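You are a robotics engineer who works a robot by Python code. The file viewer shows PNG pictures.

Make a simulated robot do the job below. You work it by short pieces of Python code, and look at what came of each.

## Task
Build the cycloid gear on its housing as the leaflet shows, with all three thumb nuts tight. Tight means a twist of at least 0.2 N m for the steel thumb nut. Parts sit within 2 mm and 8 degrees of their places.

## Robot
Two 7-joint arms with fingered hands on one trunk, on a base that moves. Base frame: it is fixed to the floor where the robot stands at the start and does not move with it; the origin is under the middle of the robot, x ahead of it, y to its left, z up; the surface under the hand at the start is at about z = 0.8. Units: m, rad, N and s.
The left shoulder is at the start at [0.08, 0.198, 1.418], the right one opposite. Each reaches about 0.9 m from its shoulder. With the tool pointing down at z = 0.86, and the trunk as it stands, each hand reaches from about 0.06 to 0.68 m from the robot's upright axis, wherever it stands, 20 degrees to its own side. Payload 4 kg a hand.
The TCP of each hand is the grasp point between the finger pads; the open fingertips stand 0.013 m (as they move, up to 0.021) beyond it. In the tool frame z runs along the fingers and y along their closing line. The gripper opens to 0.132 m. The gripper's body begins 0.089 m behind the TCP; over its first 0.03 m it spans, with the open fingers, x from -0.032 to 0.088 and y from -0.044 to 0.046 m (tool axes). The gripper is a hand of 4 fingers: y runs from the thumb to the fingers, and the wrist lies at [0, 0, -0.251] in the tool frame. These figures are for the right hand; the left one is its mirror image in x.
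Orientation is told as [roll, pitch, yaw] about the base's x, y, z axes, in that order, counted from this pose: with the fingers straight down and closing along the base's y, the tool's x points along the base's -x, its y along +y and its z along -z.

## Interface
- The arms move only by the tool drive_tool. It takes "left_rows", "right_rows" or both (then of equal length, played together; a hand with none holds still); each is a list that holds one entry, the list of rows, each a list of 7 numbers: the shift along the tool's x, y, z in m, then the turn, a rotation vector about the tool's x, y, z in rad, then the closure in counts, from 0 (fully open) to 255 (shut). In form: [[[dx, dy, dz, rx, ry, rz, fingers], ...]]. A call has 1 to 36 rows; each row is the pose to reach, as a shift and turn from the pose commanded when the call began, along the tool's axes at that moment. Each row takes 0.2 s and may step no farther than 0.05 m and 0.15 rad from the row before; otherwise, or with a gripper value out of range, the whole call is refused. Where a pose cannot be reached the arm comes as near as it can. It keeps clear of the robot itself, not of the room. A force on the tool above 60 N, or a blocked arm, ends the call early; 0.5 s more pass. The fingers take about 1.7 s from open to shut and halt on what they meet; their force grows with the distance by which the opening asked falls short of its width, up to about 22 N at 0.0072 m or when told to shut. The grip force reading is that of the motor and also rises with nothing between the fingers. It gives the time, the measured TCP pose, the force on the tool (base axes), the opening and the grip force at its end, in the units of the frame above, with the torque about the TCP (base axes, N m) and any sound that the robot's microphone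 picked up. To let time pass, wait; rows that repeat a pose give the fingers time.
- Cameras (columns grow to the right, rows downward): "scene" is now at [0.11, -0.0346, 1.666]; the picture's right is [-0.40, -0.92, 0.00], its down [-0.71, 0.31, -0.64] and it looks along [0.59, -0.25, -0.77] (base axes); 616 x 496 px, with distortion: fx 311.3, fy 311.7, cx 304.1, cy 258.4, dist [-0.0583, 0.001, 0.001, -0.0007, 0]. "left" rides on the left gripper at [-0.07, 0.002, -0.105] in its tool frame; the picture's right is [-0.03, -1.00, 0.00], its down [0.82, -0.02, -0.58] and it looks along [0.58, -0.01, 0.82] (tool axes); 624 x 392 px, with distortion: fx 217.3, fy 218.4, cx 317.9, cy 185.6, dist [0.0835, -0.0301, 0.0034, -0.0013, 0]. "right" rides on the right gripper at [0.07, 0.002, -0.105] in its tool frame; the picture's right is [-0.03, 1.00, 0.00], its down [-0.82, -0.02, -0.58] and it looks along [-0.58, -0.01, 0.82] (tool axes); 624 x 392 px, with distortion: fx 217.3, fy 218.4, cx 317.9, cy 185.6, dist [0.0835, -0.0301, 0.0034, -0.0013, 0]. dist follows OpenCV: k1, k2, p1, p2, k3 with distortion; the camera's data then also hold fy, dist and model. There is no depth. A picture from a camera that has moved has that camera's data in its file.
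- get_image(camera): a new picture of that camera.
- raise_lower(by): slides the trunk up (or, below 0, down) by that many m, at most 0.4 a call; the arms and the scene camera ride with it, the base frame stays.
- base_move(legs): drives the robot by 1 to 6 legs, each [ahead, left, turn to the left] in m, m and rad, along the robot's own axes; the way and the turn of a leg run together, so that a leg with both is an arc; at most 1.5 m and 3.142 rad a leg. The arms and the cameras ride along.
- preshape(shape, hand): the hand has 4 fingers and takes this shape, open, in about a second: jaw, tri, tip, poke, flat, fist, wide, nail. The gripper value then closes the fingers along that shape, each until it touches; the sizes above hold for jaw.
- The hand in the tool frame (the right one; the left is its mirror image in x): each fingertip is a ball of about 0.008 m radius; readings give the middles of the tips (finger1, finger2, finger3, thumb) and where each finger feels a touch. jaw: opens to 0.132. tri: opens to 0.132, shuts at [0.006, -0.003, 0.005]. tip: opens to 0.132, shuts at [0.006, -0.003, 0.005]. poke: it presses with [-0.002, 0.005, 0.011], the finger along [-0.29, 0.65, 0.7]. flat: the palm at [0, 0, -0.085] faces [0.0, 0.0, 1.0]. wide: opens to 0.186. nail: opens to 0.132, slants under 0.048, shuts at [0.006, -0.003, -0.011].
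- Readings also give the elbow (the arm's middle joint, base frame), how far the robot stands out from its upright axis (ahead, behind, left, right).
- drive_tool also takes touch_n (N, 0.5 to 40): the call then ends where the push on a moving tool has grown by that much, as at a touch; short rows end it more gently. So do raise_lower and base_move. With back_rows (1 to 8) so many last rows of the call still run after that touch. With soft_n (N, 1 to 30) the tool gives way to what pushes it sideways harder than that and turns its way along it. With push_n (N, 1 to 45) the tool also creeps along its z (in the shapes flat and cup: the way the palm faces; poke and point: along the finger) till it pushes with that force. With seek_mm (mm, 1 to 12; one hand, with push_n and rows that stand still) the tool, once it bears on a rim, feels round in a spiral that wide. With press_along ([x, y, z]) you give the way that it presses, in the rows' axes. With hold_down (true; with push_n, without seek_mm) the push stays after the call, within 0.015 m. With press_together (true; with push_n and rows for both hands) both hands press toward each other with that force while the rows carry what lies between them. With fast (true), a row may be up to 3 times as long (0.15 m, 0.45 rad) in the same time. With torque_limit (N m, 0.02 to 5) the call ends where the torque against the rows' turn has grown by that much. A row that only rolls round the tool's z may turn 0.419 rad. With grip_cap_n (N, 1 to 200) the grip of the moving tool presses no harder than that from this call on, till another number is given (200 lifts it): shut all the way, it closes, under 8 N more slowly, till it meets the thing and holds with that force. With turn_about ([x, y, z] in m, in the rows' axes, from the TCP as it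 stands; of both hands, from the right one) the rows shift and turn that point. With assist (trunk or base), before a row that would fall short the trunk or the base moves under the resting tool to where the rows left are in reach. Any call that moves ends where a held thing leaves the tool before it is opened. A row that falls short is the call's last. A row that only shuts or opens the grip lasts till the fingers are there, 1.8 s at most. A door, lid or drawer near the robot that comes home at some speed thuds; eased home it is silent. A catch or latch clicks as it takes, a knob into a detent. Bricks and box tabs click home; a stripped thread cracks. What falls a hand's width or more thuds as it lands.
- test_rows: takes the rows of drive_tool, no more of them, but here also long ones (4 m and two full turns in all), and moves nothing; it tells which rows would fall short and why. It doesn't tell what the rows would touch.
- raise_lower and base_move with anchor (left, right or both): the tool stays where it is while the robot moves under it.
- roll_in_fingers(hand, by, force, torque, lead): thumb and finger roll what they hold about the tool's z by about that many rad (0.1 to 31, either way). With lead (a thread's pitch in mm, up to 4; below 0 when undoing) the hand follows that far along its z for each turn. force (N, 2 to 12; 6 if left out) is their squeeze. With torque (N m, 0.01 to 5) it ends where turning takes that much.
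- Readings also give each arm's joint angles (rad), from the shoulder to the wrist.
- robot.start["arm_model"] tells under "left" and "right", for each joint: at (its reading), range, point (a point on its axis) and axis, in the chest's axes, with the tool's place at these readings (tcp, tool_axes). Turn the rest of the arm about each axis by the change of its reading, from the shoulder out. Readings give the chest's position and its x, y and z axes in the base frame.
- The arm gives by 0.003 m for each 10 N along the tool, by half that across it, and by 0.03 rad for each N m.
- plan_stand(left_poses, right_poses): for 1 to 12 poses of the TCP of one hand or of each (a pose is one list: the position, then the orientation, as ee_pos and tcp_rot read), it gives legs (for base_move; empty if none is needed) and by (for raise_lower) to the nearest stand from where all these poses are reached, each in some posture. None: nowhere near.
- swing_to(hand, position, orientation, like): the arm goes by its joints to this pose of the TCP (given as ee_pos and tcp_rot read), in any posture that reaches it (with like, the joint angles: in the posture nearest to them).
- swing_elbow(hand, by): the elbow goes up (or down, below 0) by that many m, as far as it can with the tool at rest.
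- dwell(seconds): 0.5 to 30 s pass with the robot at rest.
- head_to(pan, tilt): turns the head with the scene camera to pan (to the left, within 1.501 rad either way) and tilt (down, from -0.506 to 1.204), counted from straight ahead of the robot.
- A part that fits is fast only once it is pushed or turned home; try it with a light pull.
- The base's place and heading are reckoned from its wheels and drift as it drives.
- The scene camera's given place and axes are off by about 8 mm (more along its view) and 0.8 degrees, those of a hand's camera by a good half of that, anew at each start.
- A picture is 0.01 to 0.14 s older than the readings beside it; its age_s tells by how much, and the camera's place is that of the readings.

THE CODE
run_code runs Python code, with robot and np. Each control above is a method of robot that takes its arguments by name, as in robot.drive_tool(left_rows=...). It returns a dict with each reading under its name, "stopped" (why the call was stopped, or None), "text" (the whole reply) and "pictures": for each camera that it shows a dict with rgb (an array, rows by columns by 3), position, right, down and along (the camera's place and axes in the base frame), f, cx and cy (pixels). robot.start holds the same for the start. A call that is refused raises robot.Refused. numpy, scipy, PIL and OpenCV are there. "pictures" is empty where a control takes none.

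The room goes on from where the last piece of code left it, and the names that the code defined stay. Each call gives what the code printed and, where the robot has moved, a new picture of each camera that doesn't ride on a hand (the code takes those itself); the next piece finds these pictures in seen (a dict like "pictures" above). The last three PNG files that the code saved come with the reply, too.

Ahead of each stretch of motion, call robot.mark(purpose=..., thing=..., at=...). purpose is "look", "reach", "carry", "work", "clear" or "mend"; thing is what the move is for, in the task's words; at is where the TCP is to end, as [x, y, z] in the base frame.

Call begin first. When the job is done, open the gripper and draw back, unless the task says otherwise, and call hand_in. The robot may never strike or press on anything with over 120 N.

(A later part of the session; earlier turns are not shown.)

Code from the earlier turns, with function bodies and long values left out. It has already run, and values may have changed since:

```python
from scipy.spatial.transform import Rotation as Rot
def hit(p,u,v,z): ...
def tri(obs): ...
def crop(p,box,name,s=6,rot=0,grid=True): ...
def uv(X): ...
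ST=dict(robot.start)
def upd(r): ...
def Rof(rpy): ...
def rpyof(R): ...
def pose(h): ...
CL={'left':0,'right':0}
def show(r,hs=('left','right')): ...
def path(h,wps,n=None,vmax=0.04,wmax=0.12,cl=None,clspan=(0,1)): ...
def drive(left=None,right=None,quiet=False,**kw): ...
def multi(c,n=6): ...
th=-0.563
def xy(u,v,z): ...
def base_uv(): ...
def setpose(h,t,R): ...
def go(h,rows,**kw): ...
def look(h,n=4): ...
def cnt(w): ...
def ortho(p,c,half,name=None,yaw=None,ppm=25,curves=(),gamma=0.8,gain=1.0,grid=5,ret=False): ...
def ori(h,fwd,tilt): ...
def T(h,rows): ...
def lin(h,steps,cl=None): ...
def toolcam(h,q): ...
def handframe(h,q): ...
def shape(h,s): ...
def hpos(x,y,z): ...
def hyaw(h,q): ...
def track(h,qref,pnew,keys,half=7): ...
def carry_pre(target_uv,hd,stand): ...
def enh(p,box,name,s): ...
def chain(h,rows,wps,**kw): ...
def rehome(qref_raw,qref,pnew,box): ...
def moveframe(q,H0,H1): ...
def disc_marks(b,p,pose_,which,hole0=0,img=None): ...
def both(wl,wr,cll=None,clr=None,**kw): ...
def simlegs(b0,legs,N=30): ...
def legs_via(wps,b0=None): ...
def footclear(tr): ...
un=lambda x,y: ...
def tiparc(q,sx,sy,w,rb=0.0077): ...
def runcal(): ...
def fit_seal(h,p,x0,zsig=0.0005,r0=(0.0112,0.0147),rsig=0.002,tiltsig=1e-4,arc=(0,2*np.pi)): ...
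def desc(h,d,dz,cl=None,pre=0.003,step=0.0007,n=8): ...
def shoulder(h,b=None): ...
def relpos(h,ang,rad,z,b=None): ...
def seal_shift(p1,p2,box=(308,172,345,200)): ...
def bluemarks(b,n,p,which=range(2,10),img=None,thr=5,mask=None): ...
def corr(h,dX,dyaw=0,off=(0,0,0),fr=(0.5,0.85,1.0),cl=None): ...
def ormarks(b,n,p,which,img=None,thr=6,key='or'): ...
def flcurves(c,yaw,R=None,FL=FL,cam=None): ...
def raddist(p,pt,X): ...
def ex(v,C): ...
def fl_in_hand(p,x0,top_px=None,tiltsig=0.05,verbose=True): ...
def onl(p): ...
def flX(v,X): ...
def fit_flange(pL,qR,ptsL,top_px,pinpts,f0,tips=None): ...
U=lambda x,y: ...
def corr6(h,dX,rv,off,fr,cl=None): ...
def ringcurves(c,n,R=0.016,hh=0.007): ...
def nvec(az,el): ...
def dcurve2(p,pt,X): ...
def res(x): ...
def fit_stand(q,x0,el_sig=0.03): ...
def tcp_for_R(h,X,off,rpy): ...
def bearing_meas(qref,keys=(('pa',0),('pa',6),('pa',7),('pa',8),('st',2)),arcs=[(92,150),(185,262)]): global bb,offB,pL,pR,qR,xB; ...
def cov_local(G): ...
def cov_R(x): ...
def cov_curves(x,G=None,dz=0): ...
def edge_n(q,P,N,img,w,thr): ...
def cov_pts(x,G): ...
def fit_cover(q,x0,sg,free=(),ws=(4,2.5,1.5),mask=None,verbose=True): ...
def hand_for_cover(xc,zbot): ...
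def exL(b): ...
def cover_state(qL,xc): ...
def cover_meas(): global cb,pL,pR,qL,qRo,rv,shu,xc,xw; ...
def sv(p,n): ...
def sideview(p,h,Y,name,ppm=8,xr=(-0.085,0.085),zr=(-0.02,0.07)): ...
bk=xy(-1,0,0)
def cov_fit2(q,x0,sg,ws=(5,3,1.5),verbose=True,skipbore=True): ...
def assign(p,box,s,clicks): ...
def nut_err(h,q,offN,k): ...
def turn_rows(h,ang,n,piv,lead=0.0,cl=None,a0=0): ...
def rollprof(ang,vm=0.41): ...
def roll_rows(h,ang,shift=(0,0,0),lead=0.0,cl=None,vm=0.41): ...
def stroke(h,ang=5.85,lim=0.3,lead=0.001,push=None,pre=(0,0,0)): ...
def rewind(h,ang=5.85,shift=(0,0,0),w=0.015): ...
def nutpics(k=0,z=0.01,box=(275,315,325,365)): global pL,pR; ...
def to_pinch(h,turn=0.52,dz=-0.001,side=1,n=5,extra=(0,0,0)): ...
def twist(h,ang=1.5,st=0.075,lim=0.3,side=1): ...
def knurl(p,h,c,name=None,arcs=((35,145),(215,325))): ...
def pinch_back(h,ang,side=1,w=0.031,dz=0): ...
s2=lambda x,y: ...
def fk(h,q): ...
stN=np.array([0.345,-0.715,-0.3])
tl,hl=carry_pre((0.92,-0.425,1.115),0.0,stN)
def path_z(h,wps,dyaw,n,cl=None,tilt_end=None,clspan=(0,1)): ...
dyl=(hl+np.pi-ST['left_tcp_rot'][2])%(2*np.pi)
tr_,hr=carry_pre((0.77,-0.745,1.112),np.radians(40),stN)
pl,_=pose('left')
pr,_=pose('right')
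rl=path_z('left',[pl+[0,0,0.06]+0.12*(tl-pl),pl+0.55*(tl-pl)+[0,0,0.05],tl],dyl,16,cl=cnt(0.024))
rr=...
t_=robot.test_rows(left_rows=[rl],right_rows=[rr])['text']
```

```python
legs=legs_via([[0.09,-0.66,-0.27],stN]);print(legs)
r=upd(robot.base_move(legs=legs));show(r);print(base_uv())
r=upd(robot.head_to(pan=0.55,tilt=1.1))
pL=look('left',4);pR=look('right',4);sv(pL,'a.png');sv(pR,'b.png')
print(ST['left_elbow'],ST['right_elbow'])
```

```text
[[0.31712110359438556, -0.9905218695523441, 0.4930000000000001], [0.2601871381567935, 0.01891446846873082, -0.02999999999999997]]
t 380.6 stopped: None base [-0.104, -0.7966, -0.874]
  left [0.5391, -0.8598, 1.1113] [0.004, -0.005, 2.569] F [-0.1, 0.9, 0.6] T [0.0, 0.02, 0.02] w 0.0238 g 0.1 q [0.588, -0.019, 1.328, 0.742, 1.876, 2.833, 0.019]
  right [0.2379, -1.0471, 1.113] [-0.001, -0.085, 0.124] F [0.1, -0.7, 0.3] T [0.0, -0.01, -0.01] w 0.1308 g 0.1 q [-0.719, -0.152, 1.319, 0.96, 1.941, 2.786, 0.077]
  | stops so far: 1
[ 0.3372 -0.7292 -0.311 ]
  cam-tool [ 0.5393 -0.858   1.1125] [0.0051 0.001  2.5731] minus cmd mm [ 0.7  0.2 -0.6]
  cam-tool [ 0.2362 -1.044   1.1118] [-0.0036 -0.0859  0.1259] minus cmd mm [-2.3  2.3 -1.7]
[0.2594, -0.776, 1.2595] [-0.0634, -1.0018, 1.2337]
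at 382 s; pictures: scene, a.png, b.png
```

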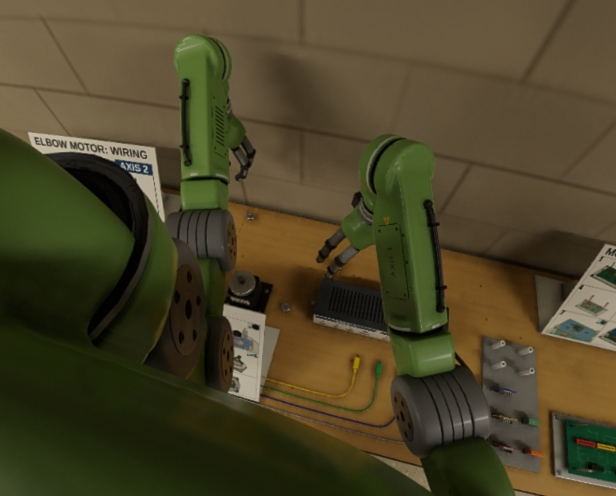

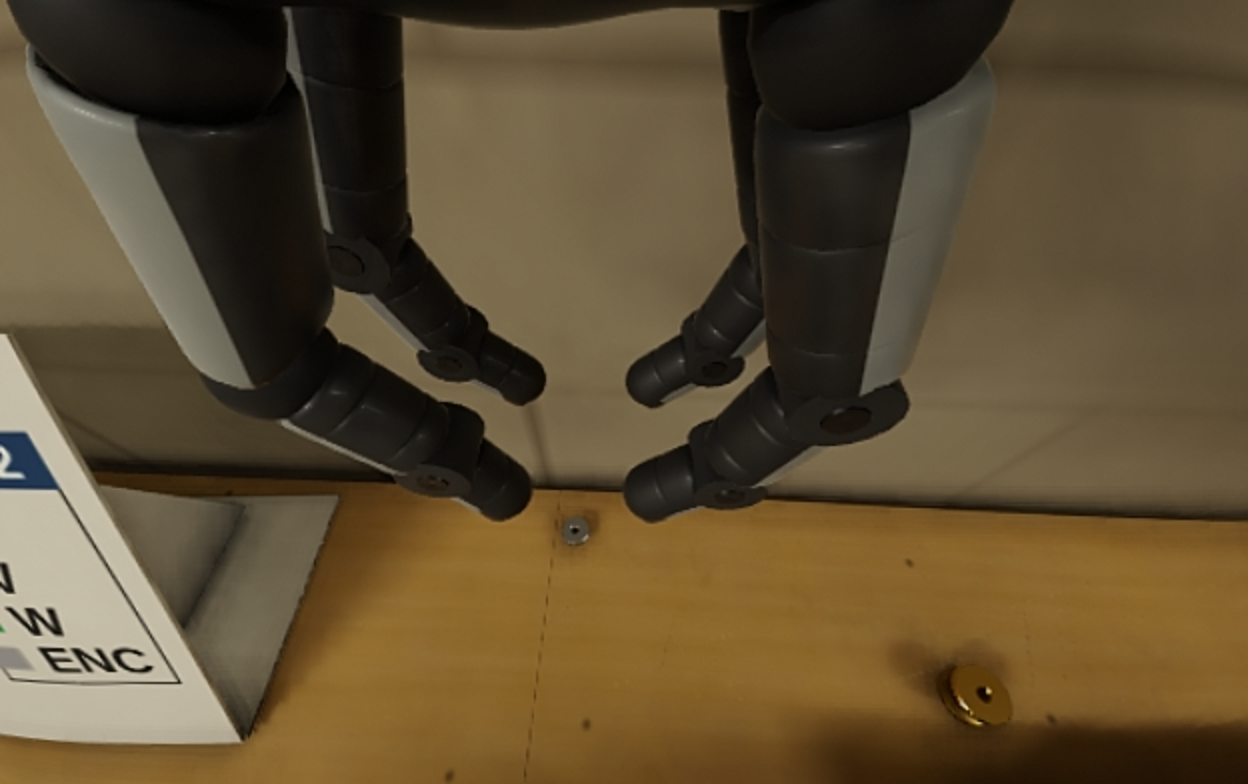

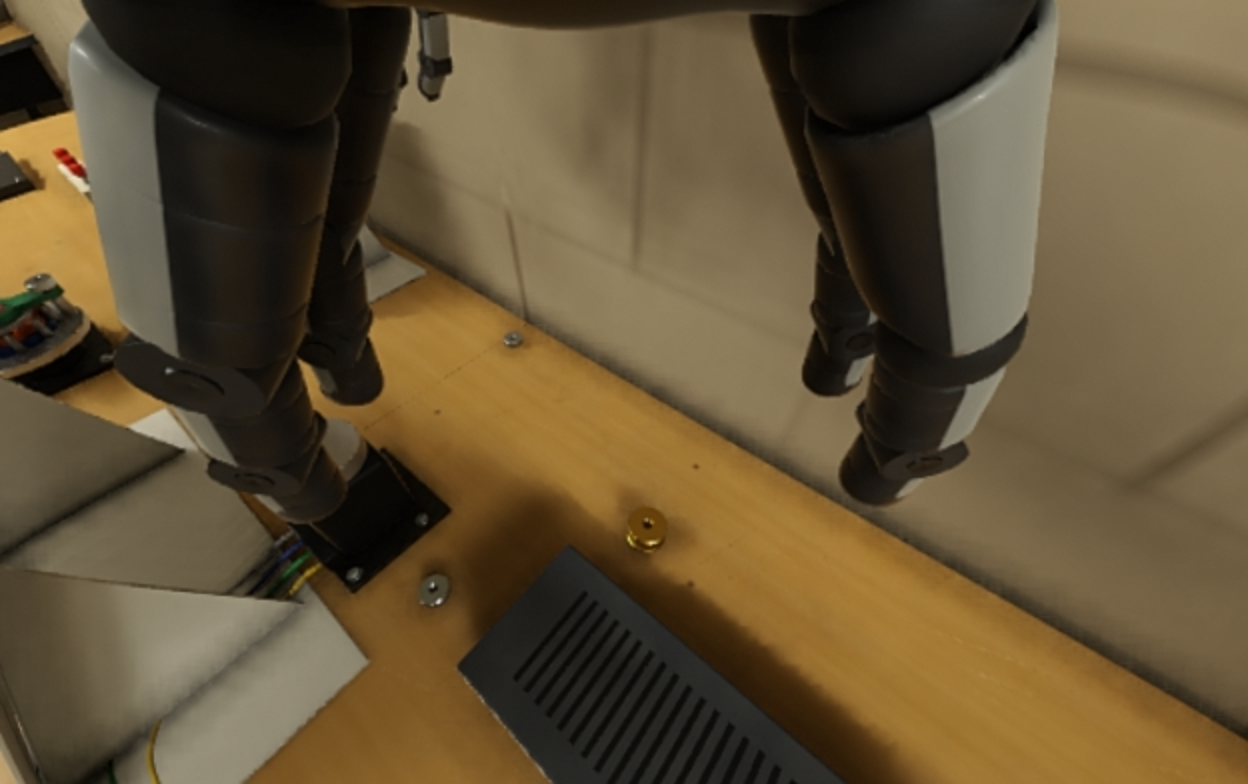

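```python
S=multi('scene',4);N2L=pL;N3R=pR
N2=hit(pL,*un(575,530),0.815);N3=hit(pR,*un(433,588),0.815)
print('nut2',uv(N2),uv(hit(pR,*un(513,338),0.815)),'nut3',uv(N3))
print('wall',uv(hit(pL,*un(560,489),0.8015)),uv(hit(pL,*un(1100,516),0.8015)),uv(hit(pL,*un(200,476),0.8015)))
print('box',uv(hit(pR,*un(570,546),0.87)),uv(hit(pR,*un(459,666),0.87)),'plate',uv(hit(pR,*un(451,510),0.805)),uv(hit(pR,*un(355,592),0.805)),'foot',uv(hit(pR,*un(369,661),0.803)))
print('scene nut2',uv(hit(S,251.5,216,0.812)),'nut3',uv(hit(S,285.5,307.5,0.812)),'leaflet top corner',uv(hit(S,266,314,1.065)),'bottom',uv(hit(S,259,402,0.8015)))
print(shoulder('left'),shoulder('right'),np.linalg.norm(uv(N2)[:2]-shoulder('left')),np.linalg.norm(uv(N3)[:2]-shoulder('right')))
crop(S,(170,190,330,410),'a.png',5)
```

```text
nut2 [ 0.9898 -0.4139  0.815 ] [ 0.9839 -0.4171  0.815 ] nut3 [ 0.709  -0.6059  0.815 ]
wall [ 1.0373 -0.3946  0.8015] [ 1.0218 -0.9139  0.8015] [ 1.047  -0.0347  0.8015]
box [ 0.7933 -0.6937  0.87  ] [ 0.6868 -0.6897  0.87  ] plate [ 0.7672 -0.5519  0.805 ] [ 0.6669 -0.5498  0.805 ] foot [ 0.6443 -0.6063  0.803 ]
scene nut2 [ 0.968  -0.4098  0.812 ] nut3 [ 0.6913 -0.6017  0.812 ] leaflet top corner [ 0.593  -0.6022  1.065 ] bottom [ 0.4362 -0.6     0.8015]
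[ 0.4711 -0.5642] [ 0.3499 -0.9412] 0.5399934142289762 0.4913462143350899
at 382 s; pictures: a.png
```

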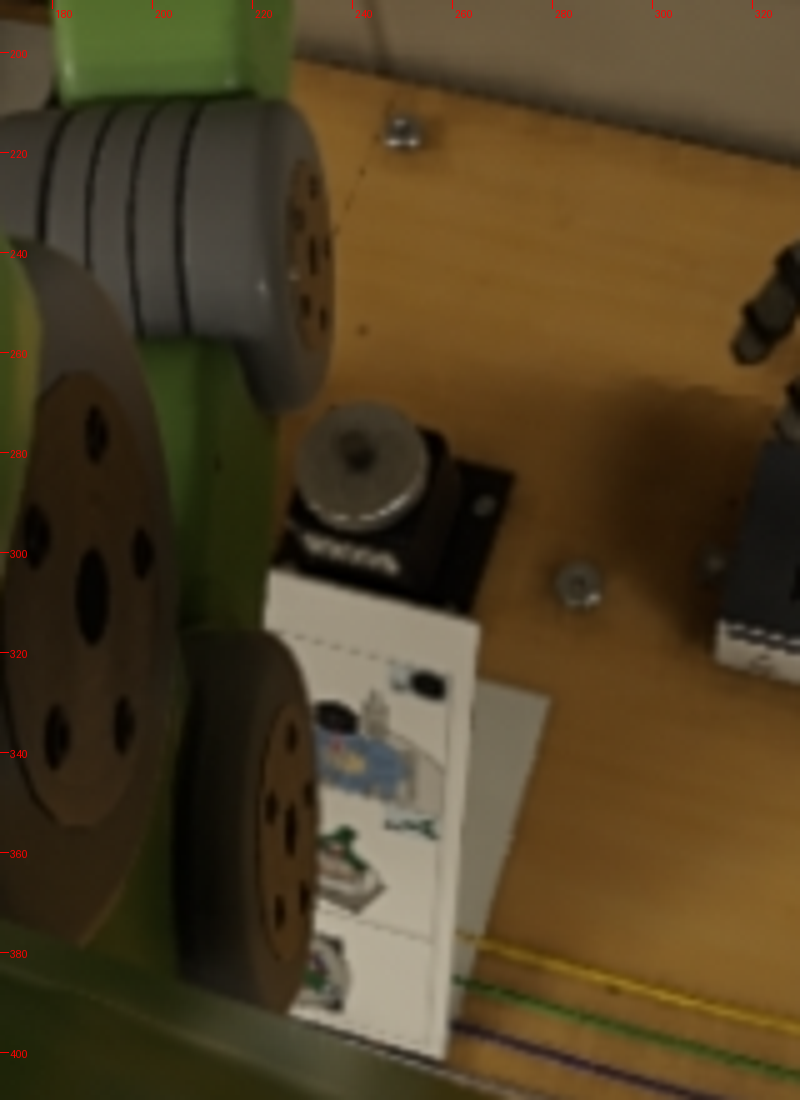

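```python
robot.mark(purpose="reach",thing="second steel thumb nut (beside the motor)",at=[float(N3[0]),float(N3[1]),0.817])
u3=uv(N3);h3=th+np.radians(62)
wps=[(xy(0.742,-0.715,1.02),ori('right',th+np.radians(48),0.04)),(xy(0.716,-0.64,0.935),ori('right',h3-0.04,0.0)),(xy(u3[0]-0.002,u3[1]-0.004,0.885),ori('right',h3,0)),(xy(u3[0]-0.002,u3[1]-0.003,0.855),ori('right',h3,0))]
rows=path('right',wps,vmax=0.032,cl=cnt(0.024),clspan=(0,0.6));t_=T('right',rows);print(len(rows),t_)
if t_.startswith('every'):
    r=go('right',rows);print(ST['right_elbow'],ST['left_elbow'],ST['right_fingertips'])
    pR=look('right',6);sv(pR,'a.png')
```

```text
10 every row is in reach
t 385.3 stopped: None base [-0.104, -0.7966, -0.874]
  right [0.2709, -0.893, 0.8549] [0.003, -0.002, 0.52] F [1.2, -0.8, -0.2] T [-0.02, 0.01, 0.04] w 0.0242 g 0.0 q [-1.061, 0.264, 0.428, 0.812, 2.576, 1.812, 0.668]
  | right joints allow a turn about the tool's z of: [2.269, -3.665]
  | stops so far: 1
  cmd [ 0.2729 -0.8923  0.855 ] [0.     0.     0.5191] reading-cmd mm [-2.  -0.7 -0.1]
[-0.0287, -0.9492, 1.1628] [0.2594, -0.776, 1.2595] [[0.0181, 0.0205, 0.005], [-0.0181, 0.02, 0.0054], [-0.0182, -0.0201, 0.0056], [0.0187, -0.0203, 0.0045]]
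  cam-tool [ 0.2697 -0.8913  0.8535] [ 0.0016 -0.0001  0.5187] minus cmd mm [-3.2  1.  -1.5]
at 385 s; pictures: scene, a.png
```

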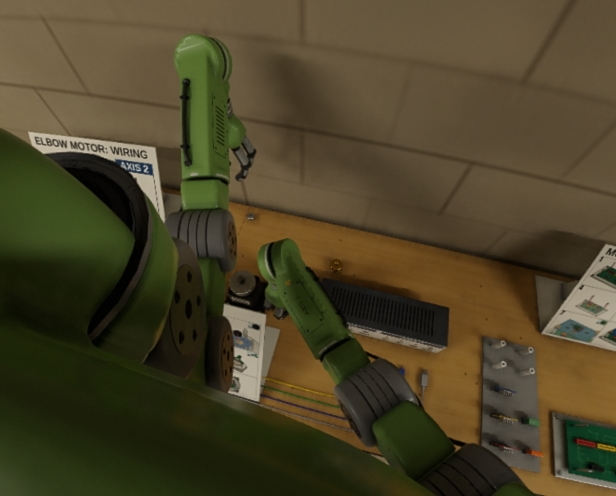

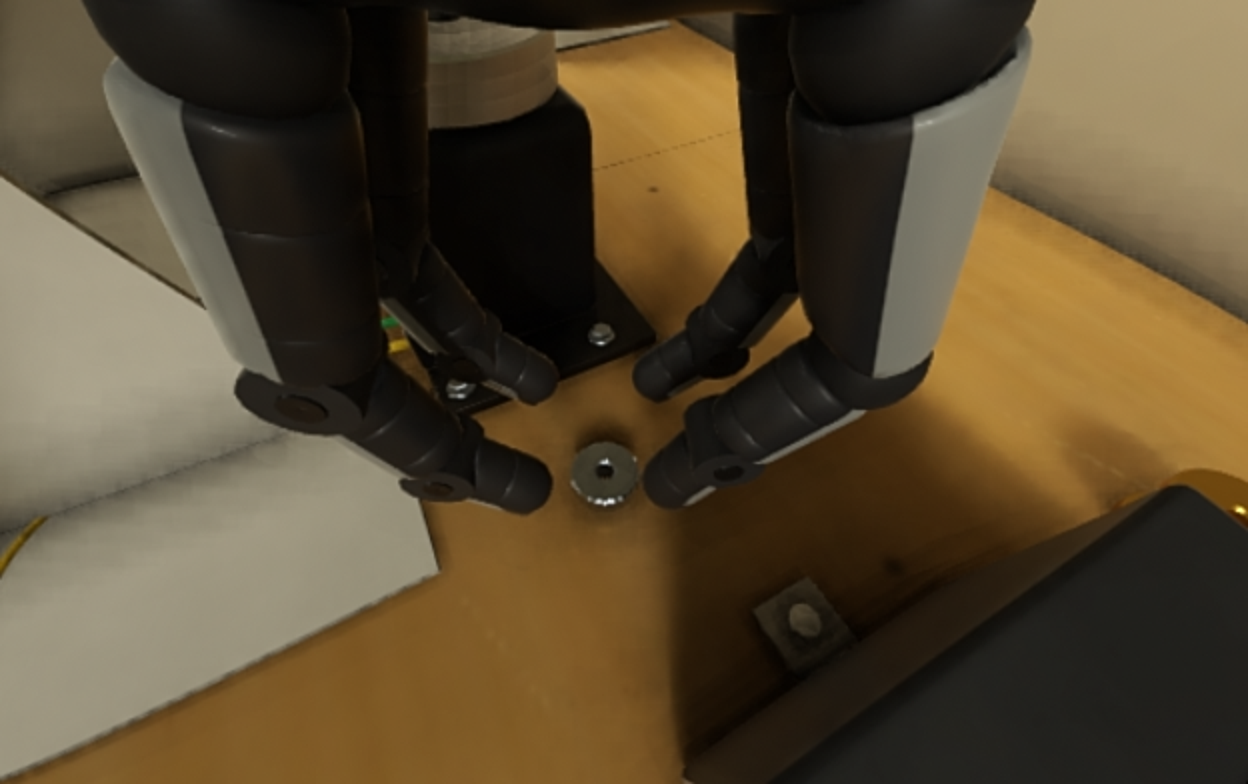

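```python
X,e=tri([(pR,*un(604.5,470)),(N3R,*un(433,588))]);print(uv(X),e)
c=hit(pR,*un(604.5,470),0.8135);print(uv(c),np.linalg.norm(hit(pR,*un(571,472),0.8135)-hit(pR,*un(638.5,472),0.8135)))
e1=ori('right',h3,0)
tg=tcp_for_R('right',np.r_[c[:2],0.8135-0.0025],[0.001,0.0002,-0.005],e1)
p0,_=pose('right');dlt=tg-pR['t'];print(dlt*1000);tgc=p0+dlt
rows=path('right',[(p0+dlt*[0.85,0.85,0.45],e1),(tgc+[0,0,0.007],e1),(tgc,e1)],n=6,cl=cnt(0.018))
r=go('right',rows,touch_n=3)
pR=look('right',6);qr=toolcam('right',pR)
ortho(qr,np.array([0,0,-0.0025]),0.03,'a.png',yaw=0,ppm=16,gamma=0.7)
print(ST['right_fingertips'])
```

```text
[ 0.709  -0.604   0.8093] [array([0.3, 1.3]), array([-0.3, -0.5])]
[ 0.7077 -0.607   0.8135] 0.024487646456433306
[  4.066    1.0082 -37.5033]
t 387.5 stopped: None base [-0.104, -0.7966, -0.874]
  right [0.2755, -0.8908, 0.8187] [0.003, -0.002, 0.52] F [-0.3, 0.0, 0.2] T [0.02, -0.02, -0.01] w 0.0162 g 0.0 q [-1.061, 0.375, 0.288, 0.707, 2.655, 1.634, 0.749]
  | right joints allow a turn about the tool's z of: [2.269, -3.84]
  | stops so far: 1
  cmd [ 0.277  -0.8912  0.8175] [0.     0.     0.5191] reading-cmd mm [-1.5  0.4  1.2]
  cam-tool [ 0.2744 -0.89    0.8167] [ 0.0022 -0.0002  0.5195] minus cmd mm [-2.7  1.3 -0.8]
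[[0.0186, 0.016, 0.0051], [-0.0185, 0.0168, 0.0051], [-0.0179, -0.0176, 0.0047], [0.0178, -0.017, 0.0063]]
at 388 s; pictures: scene, a.png
```

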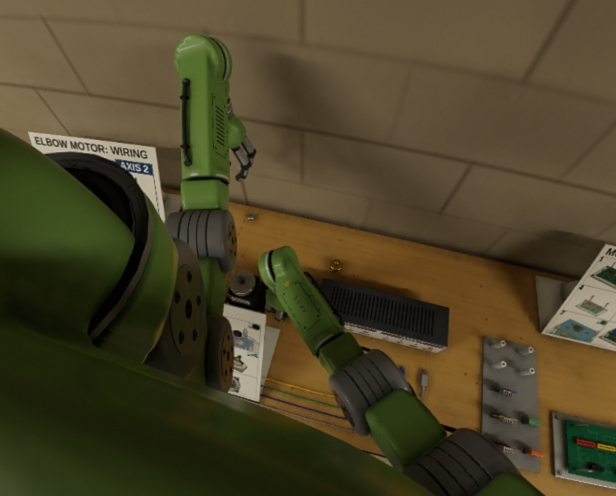

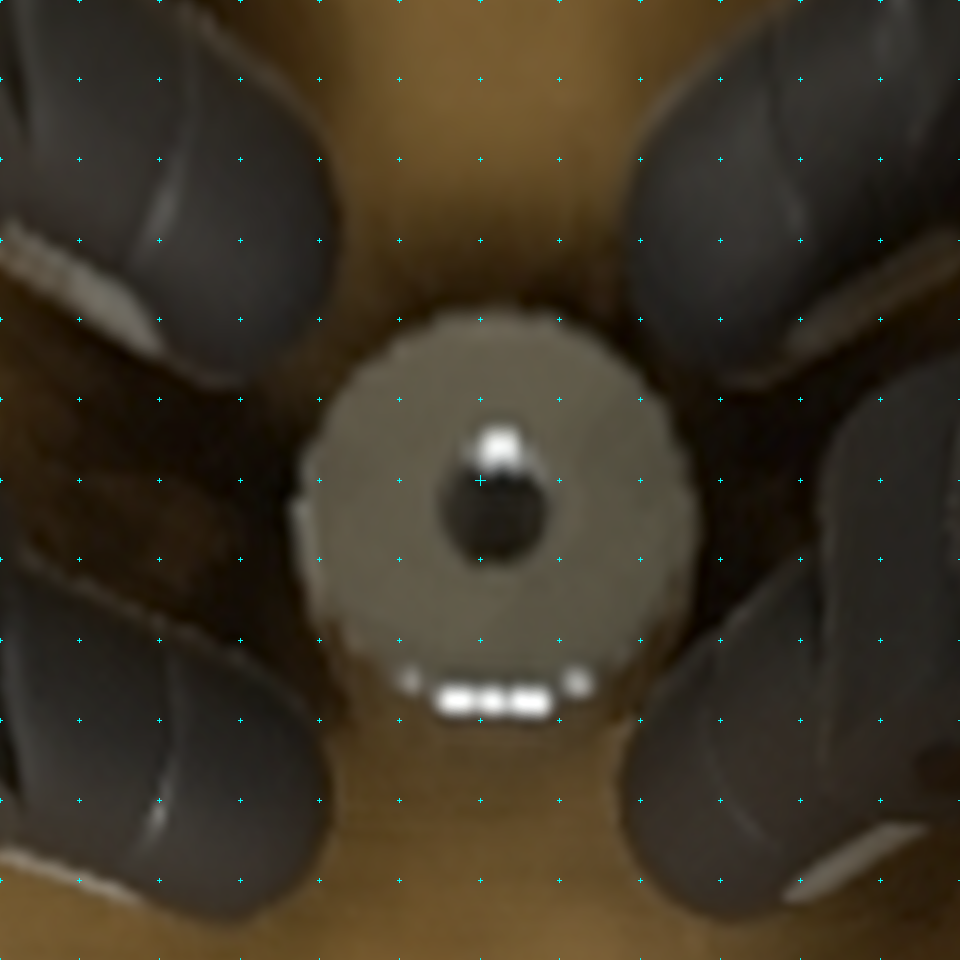

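```python
d=handframe('right',pR)@np.array([0.0009,-0.0005,0]);d[2]=-0.0003
rows=lin('right',[d],cl=cnt(0.011))+lin('right',[d],cl=cnt(0.006))+lin('right',[d]*4,cl=255)
r=go('right',rows,grip_cap_n=22);print(ST['right_fingertips'])
robot.mark(purpose="carry",thing="second steel thumb nut",at=[float(v) for v in xy(0.558,-0.05,0.905)])
if r['right_grip_force']>10:
    r=go('right',lin('right',[[0,0,0.004],[0,0,0.012],[0,0,0.026]]))
pR=look('right',6);qr=toolcam('right',pR);N3held=pR
ortho(qr,np.array([0,0,-0.0025]),0.03,'a.png',yaw=0,ppm=16,gamma=0.6)
```

```text
t 389.6 stopped: None base [-0.104, -0.7966, -0.874]
  right [0.2759, -0.8911, 0.8179] [0.003, -0.002, 0.52] F [-0.1, 0.1, 0.3] T [0.03, 0.01, -0.01] w 0.0 g 15.2 q [-1.059, 0.377, 0.286, 0.707, 2.655, 1.632, 0.745]
  | right joints allow a turn about the tool's z of: [2.269, -3.84]
  | stops so far: 1
  cmd [ 0.277  -0.8923  0.8172] [0.     0.     0.5191] reading-cmd mm [-1.1  1.2  0.7]
[[0.018, 0.005, 0.004], [-0.0179, 0.0047, 0.0045], [-0.0185, -0.0056, 0.004], [0.0183, -0.0057, 0.005]]
t 390.7 stopped: None base [-0.104, -0.7966, -0.874]
  right [0.2756, -0.8942, 0.8437] [0.001, -0.004, 0.52] F [0.2, -0.3, 0.8] T [0.01, -0.03, -0.02] w 0.0 g 15.0 q [-1.058, 0.307, 0.377, 0.777, 2.602, 1.752, 0.695]
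  | right joints allow a turn about the tool's z of: [2.269, -3.84]
  | stops so far: 1
  cmd [ 0.277  -0.8923  0.8432] [0.     0.     0.5191] reading-cmd mm [-1.4 -1.9  0.5]
  cam-tool [ 0.2745 -0.892   0.8427] [ 0.001  -0.0014  0.5194] minus cmd mm [-2.5  0.3 -0.5]
at 391 s; pictures: scene, a.png
```

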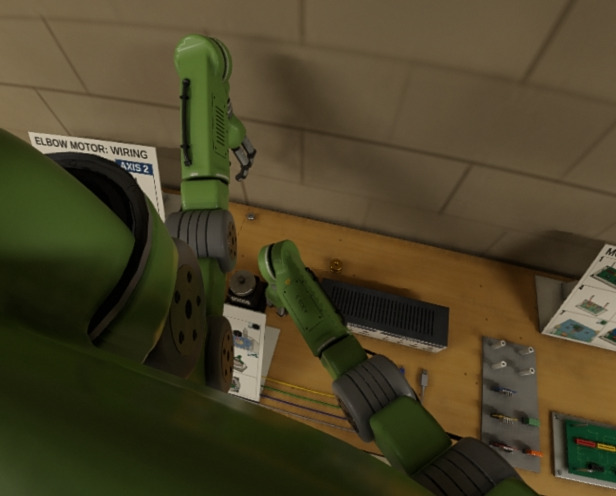

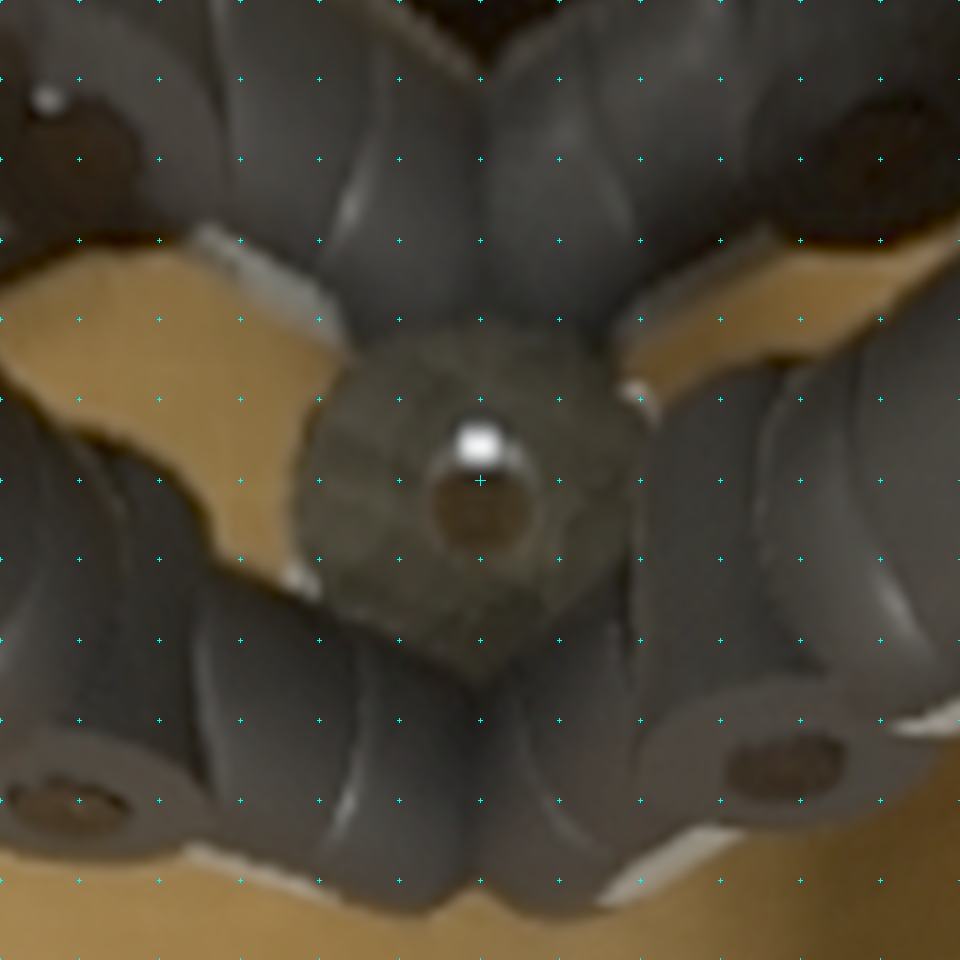

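```python
def ori2(h,hd,ldir,lean):
    ax=np.array([np.sin(ldir),-np.cos(ldir),0.]);return rpyof(Rot.from_rotvec(ax*lean).as_matrix()@Rof(ori(h,hd,0)))
print(Rof(ori2('right',0.3,0.3,0.1))[:,2],Rof(ori('right',0.3,0.1))[:,2])
stC=np.array([0.14,0.02,0.0])
tr_,hr=carry_pre((0.665,-0.10,1.112),np.radians(205),stC);ld=np.arctan2(*(uv(tr_)[:2]-shoulder('right'))[::-1])+th
print(uv(tr_),np.degrees(hr-th))
u2=uv(N2);h2=th+np.radians(-1.5)
wr=[(xy(0.708,-0.615,0.90),ori('right',h3,0)),(xy(0.725,-0.70,0.96),ori('right',h3+0.35,0)),(xy(0.765,-0.86,1.04),ori2('right',h3+1.3,ld,0.04)),(tr_,ori2('right',hr,ld,0.08))]
rr=path('right',wr,vmax=0.03,wmax=0.14)
wl=[(xy(0.962,-0.425,1.085),ori('left',h2,0.05)),(xy(0.973,-0.417,0.98),ori('left',h2,0.06)),(xy(u2[0]-0.013,u2[1],0.855),ori('left',h2,0.06))]
rl=path('left',wl,n=13);rl=[[0,0,0,0,0,0,CL['left']]]*(len(rr)-len(rl))+rl
t_=robot.test_rows(left_rows=[rl],right_rows=[rr])['text'];print(len(rl),len(rr),t_[:400])
```

```text
[ 0.0954  0.0295 -0.995 ] [ 0.0954  0.0295 -0.995 ]
[ 0.8003 -1.0041  1.112 ] 187.18101257143138
23 23 every row is in reach
left fingertips at the last pose, as now bent (base frame): [[0.579, -0.879, 0.849], [0.608, -0.899, 0.851], [0.631, -0.865, 0.851], [0.6, -0.845, 0.849]]
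right fingertips at the last pose, as now bent (base frame): [[0.153, -1.288, 1.11], [0.121, -1.273, 1.106], [0.126, -1.263, 1.106], [0.159, -1.28, 1.109]]
at 391 s; pictures: scene
```

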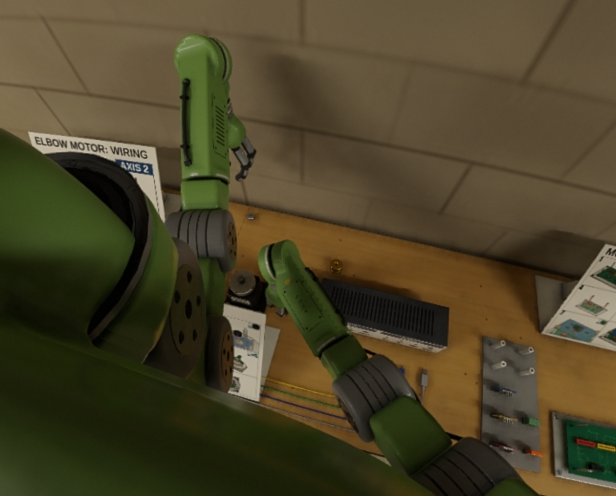

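```python
robot.mark(purpose="reach",thing="third steel thumb nut (by the wall)",at=[float(N2[0]),float(N2[1]),0.817])
r=drive(left=rl,right=rr)
print(uv(ST['left_elbow']),ST['chest position'])
if r['stopped'] is None: setpose('left',wl[-1][0],Rof(wl[-1][1]))
pL=look('left',6);sv(pL,'a.png')
pR=look('right',4);ortho(toolcam('right',pR),np.array([0,0,-0.0025]),0.03,'b.png',yaw=0,ppm=16,gamma=0.6)
```

```text
t 396.3 stopped: None base [-0.104, -0.7966, -0.874]
  left [0.6061, -0.8723, 0.8545] [-0.001, 0.058, 2.554] F [-0.5, -0.6, -0.4] T [0.01, 0.03, 0.01] w 0.0238 g 0.1 q [0.609, 0.38, 0.454, 0.618, 2.656, 1.67, 0.742]
  right [0.1393, -1.2768, 1.112] [0.021, 0.078, 2.698] F [0.3, 0.3, -0.1] T [-0.01, -0.01, -0.01] w 0.0 g 15.4 q [-0.162, -0.209, 1.641, 0.571, 2.175, 2.478, -2.806]
  | left joints allow a turn about the tool's z of: [3.84, -2.269]
  | right joints allow a turn about the tool's z of: [6.109, -0.175]
  | stops so far: 1
[ 0.6735 -0.5021  1.1765] [-0.1, -0.7953, 1.4214]
  cam-tool [ 0.6066 -0.8729  0.8546] [-0.0008  0.0579  2.5541] minus cmd mm [ 1.5 -1.5 -0.4]
  cam-tool [ 0.1378 -1.2753  1.1093] [0.0211 0.0802 2.697 ] minus cmd mm [-1.5  1.5 -2.7]
at 396 s; pictures: scene, a.png, b.png
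```

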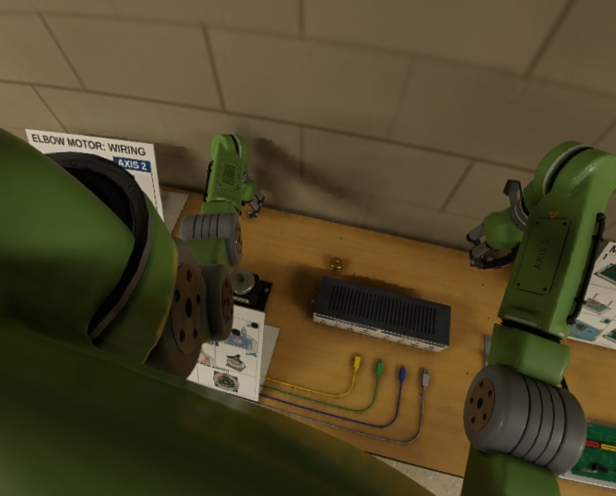

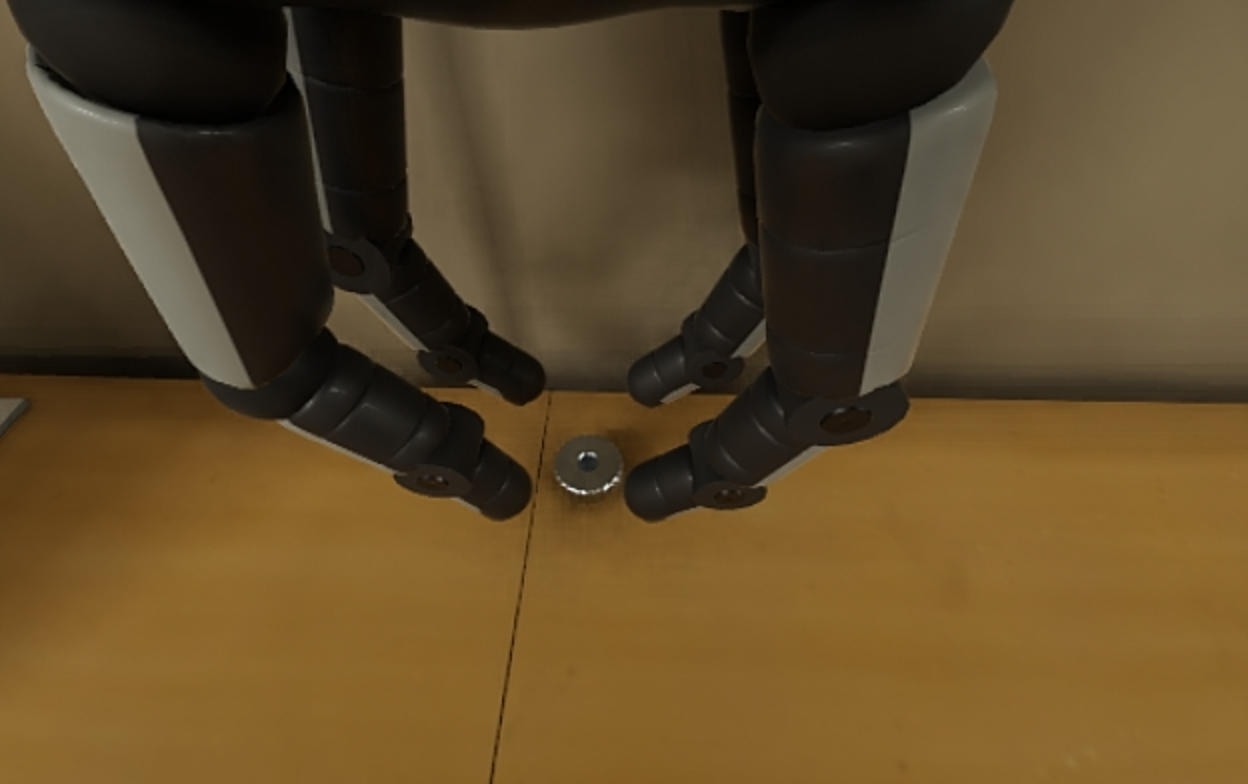

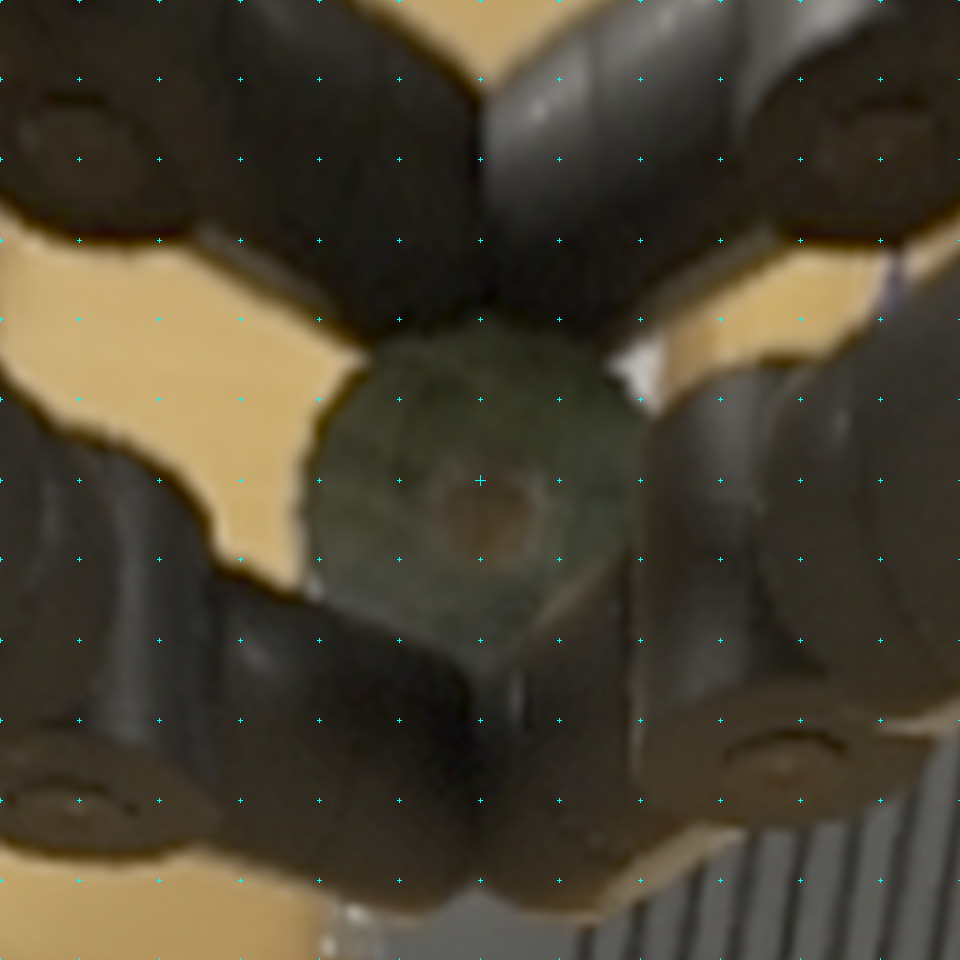

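```python
N3h2=pR
X,e=tri([(pL,*un(588,462)),(N2L,*un(575,530))]);print(uv(X),e)
c=hit(pL,*un(588.3,462),0.8148);print(uv(c),np.linalg.norm(hit(pL,*un(554,464),0.8148)-hit(pL,*un(623,464),0.8148)),'wall',uv(hit(pL,*un(586,391),0.8015)))
e1=ori('left',h2,0.045)
tg=tcp_for_R('left',np.r_[c[:2],0.8115],[0.0007,-0.0003,-0.005],e1)
p0,_=pose('left');dlt=tg-pL['t'];tgc=p0+dlt;print(dlt*1000)
rows=path('left',[(p0+dlt*[0.85,0.85,0.45],e1),(tgc+[0,0,0.008],e1),(tgc,e1)],n=6,cl=cnt(0.018));t_=T('left',rows);print(t_)
if t_.startswith('every'):
    r=go('left',rows,touch_n=3);print(uv(ST['left_elbow']))
    pL=look('left',6);ortho(toolcam('left',pL),np.array([0,0,-0.002]),0.03,'a.png',yaw=0,ppm=16,gamma=0.7)
    pR=look('right',4);ortho(toolcam('right',pR),np.array([0,0,-0.0025]),0.03,'b.png',yaw=0,ppm=16,gamma=0.6)
```

```text
[ 0.9891 -0.4146  0.8165] [array([0.7, 0.1]), array([-0.3, -0. ])]
[ 0.9901 -0.4151  0.8148] 0.025560055100375872 wall [ 1.0364 -0.4123  0.8015]
[  9.6055  -6.1037 -38.1227]
every row is in reach
t 398.8 stopped: stopped in row 6 (left hand): the force on the tool changed by as much as was asked; the commanded pose now lies on the row's line, as far along as the tool got base [-0.104, -0.7966, -0.874]
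  left [0.6156, -0.8778, 0.8161] [0.004, 0.046, 2.556] F [-0.6, -0.4, 2.9] T [0.04, 0.02, -0.02] w 0.0192 g 0.1 q [0.602, 0.614, 0.197, 0.454, 2.744, 1.447, 0.834]
  | left_touch: [[-0.0234, 0.016, 0.014], -, -, [-0.0231, -0.0185, 0.0145]]
  | left joints allow a turn about the tool's z of: [3.84, -2.094]
  | stops so far: 1
  | stopped in row 6 (left hand): the force on the tool changed by as much as was asked; the commanded pose now lies on the row's line, as far along as the tool got
[ 0.7066 -0.492   1.1943]
  cam-tool [ 0.6156 -0.8776  0.8161] [0.0026 0.0467 2.5538] minus cmd mm [ 0.   0.2 -0. ]
  cam-tool [ 0.1385 -1.2751  1.1072] [0.0207 0.0785 2.698 ] minus cmd mm [-0.8  1.7 -4.8]
at 399 s; pictures: scene, a.png, b.png
```

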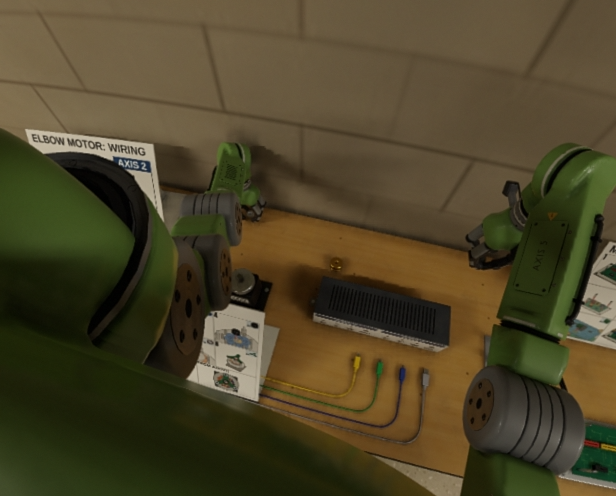

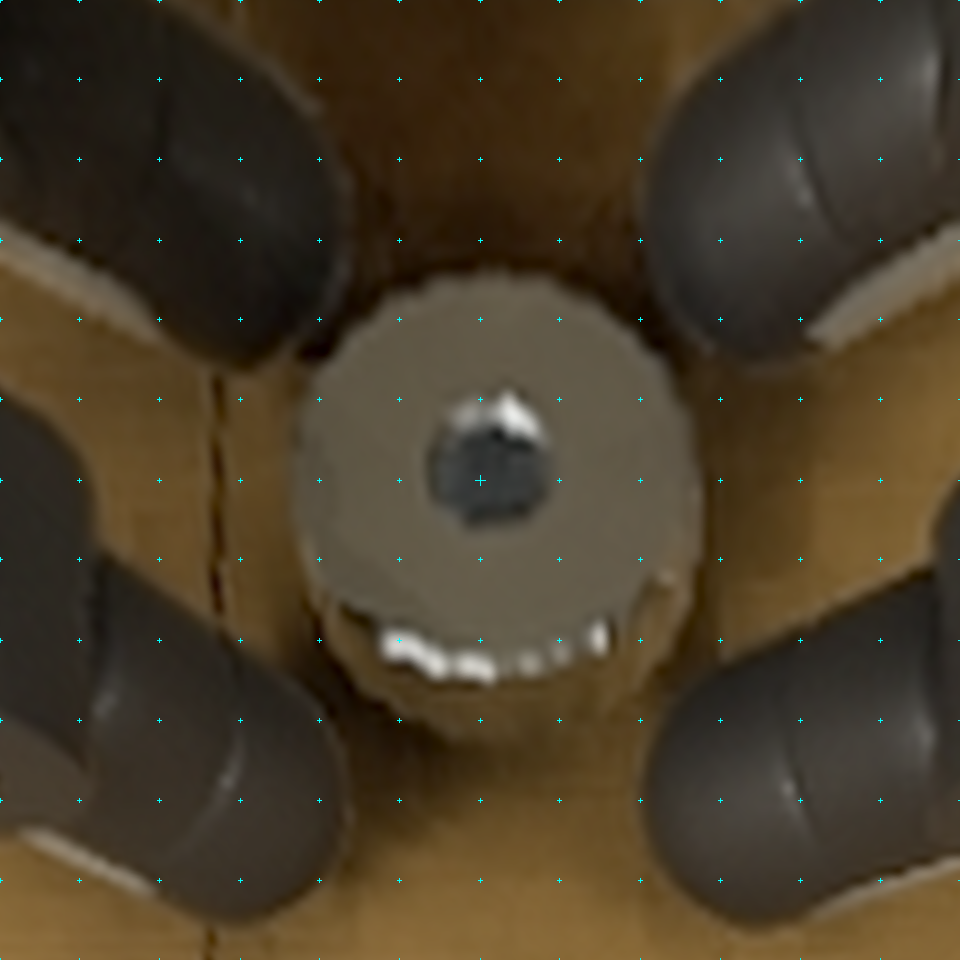

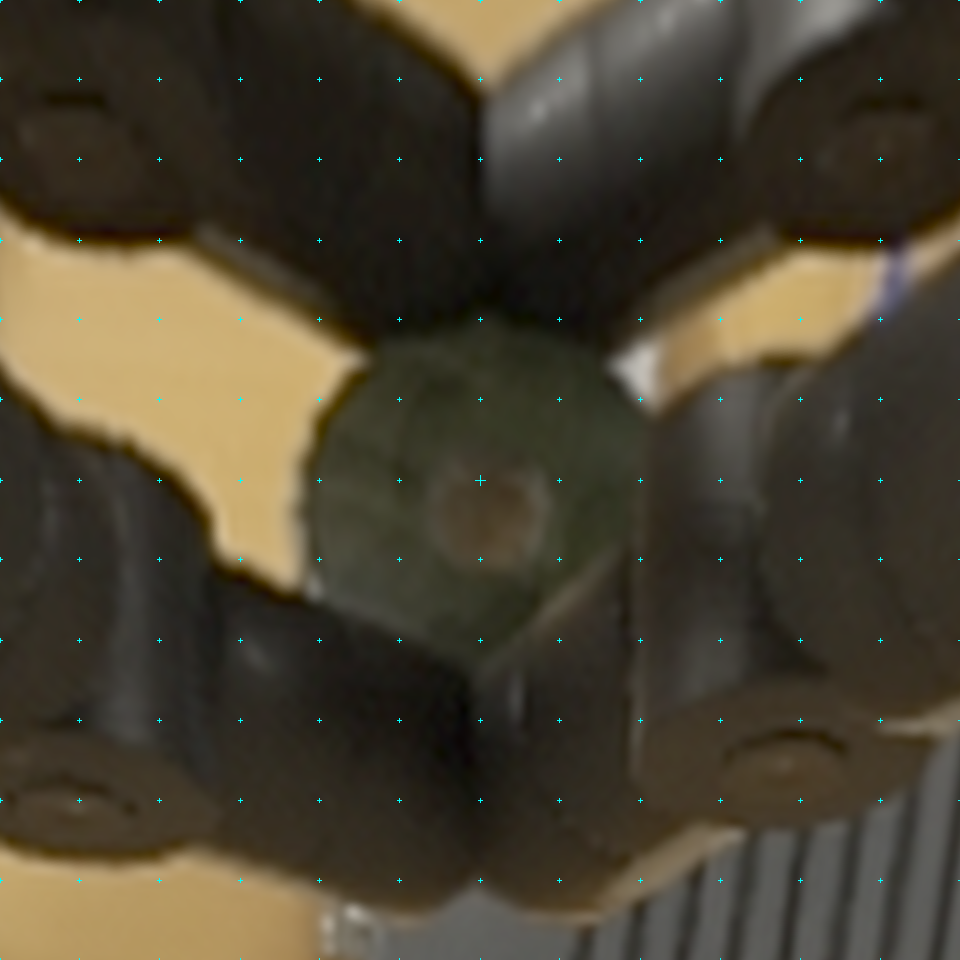

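```python
d=np.array([0,0,0.0012])
rows=lin('left',[d],cl=cnt(0.011))+lin('left',[d],cl=cnt(0.006))+lin('left',[d]*4,cl=255)
r=go('left',rows);print(ST['left_fingertips'])
robot.mark(purpose="carry",thing="second and third steel thumb nut",at=[float(v) for v in xy(0.56,0.047,0.905)])
if r['left_grip_force']>10:
    r=go('left',lin('left',[[0,0,0.004],bk*0.001+[0,0,0.012],bk*0.005+[0,0,0.026]]))
pL=look('left',6);N2held=pL
ortho(toolcam('left',pL),np.array([0,0,-0.0025]),0.03,'a.png',yaw=0,ppm=16,gamma=0.6)
tl,hl=carry_pre((0.66,0.337,1.112),np.radians(70),stC);print(uv(tl),np.degrees(hl-th))
```

```text
t 400.4 stopped: stopped in row 5 (left hand): the held thing left the tool; the commanded pose is now the measured one base [-0.104, -0.7966, -0.874]
  left [0.6151, -0.8781, 0.8151] [0.004, 0.046, 2.556] F [0.1, 0.5, 0.4] T [0.01, -0.01, 0.0] w 0.0 g 21.9 q [0.602, 0.609, 0.202, 0.459, 2.744, 1.45, 0.833]
  | left joints allow a turn about the tool's z of: [3.84, -2.094]
  | stops so far: 1
  | stopped in row 5 (left hand): the held thing left the tool; the commanded pose is now the measured one
[[-0.0184, 0.0043, 0.0039], [0.0175, 0.0064, 0.0038], [0.0177, -0.004, 0.0042], [-0.018, -0.0051, 0.0039]]
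t 402.2 stopped: None base [-0.104, -0.7966, -0.874]
  left [0.6103, -0.8747, 0.8458] [0.001, 0.047, 2.557] F [0.0, -0.2, -0.1] T [0.01, 0.02, 0.0] w 0.0 g 22.0 q [0.604, 0.461, 0.375, 0.565, 2.676, 1.62, 0.768]
  | left joints allow a turn about the tool's z of: [3.84, -2.269]
  | stops so far: 1
  cmd [ 0.6109 -0.8754  0.8411] [0.004 0.046 2.556] reading-cmd mm [-0.6  0.7  4.7]
  cam-tool [ 0.6112 -0.8756  0.8443] [0.0035 0.0475 2.5543] minus cmd mm [ 0.9 -0.9 -1.5]
[ 0.9293 -0.5865  1.112 ] 52.18101257143139
at 402 s; pictures: scene, a.png
```

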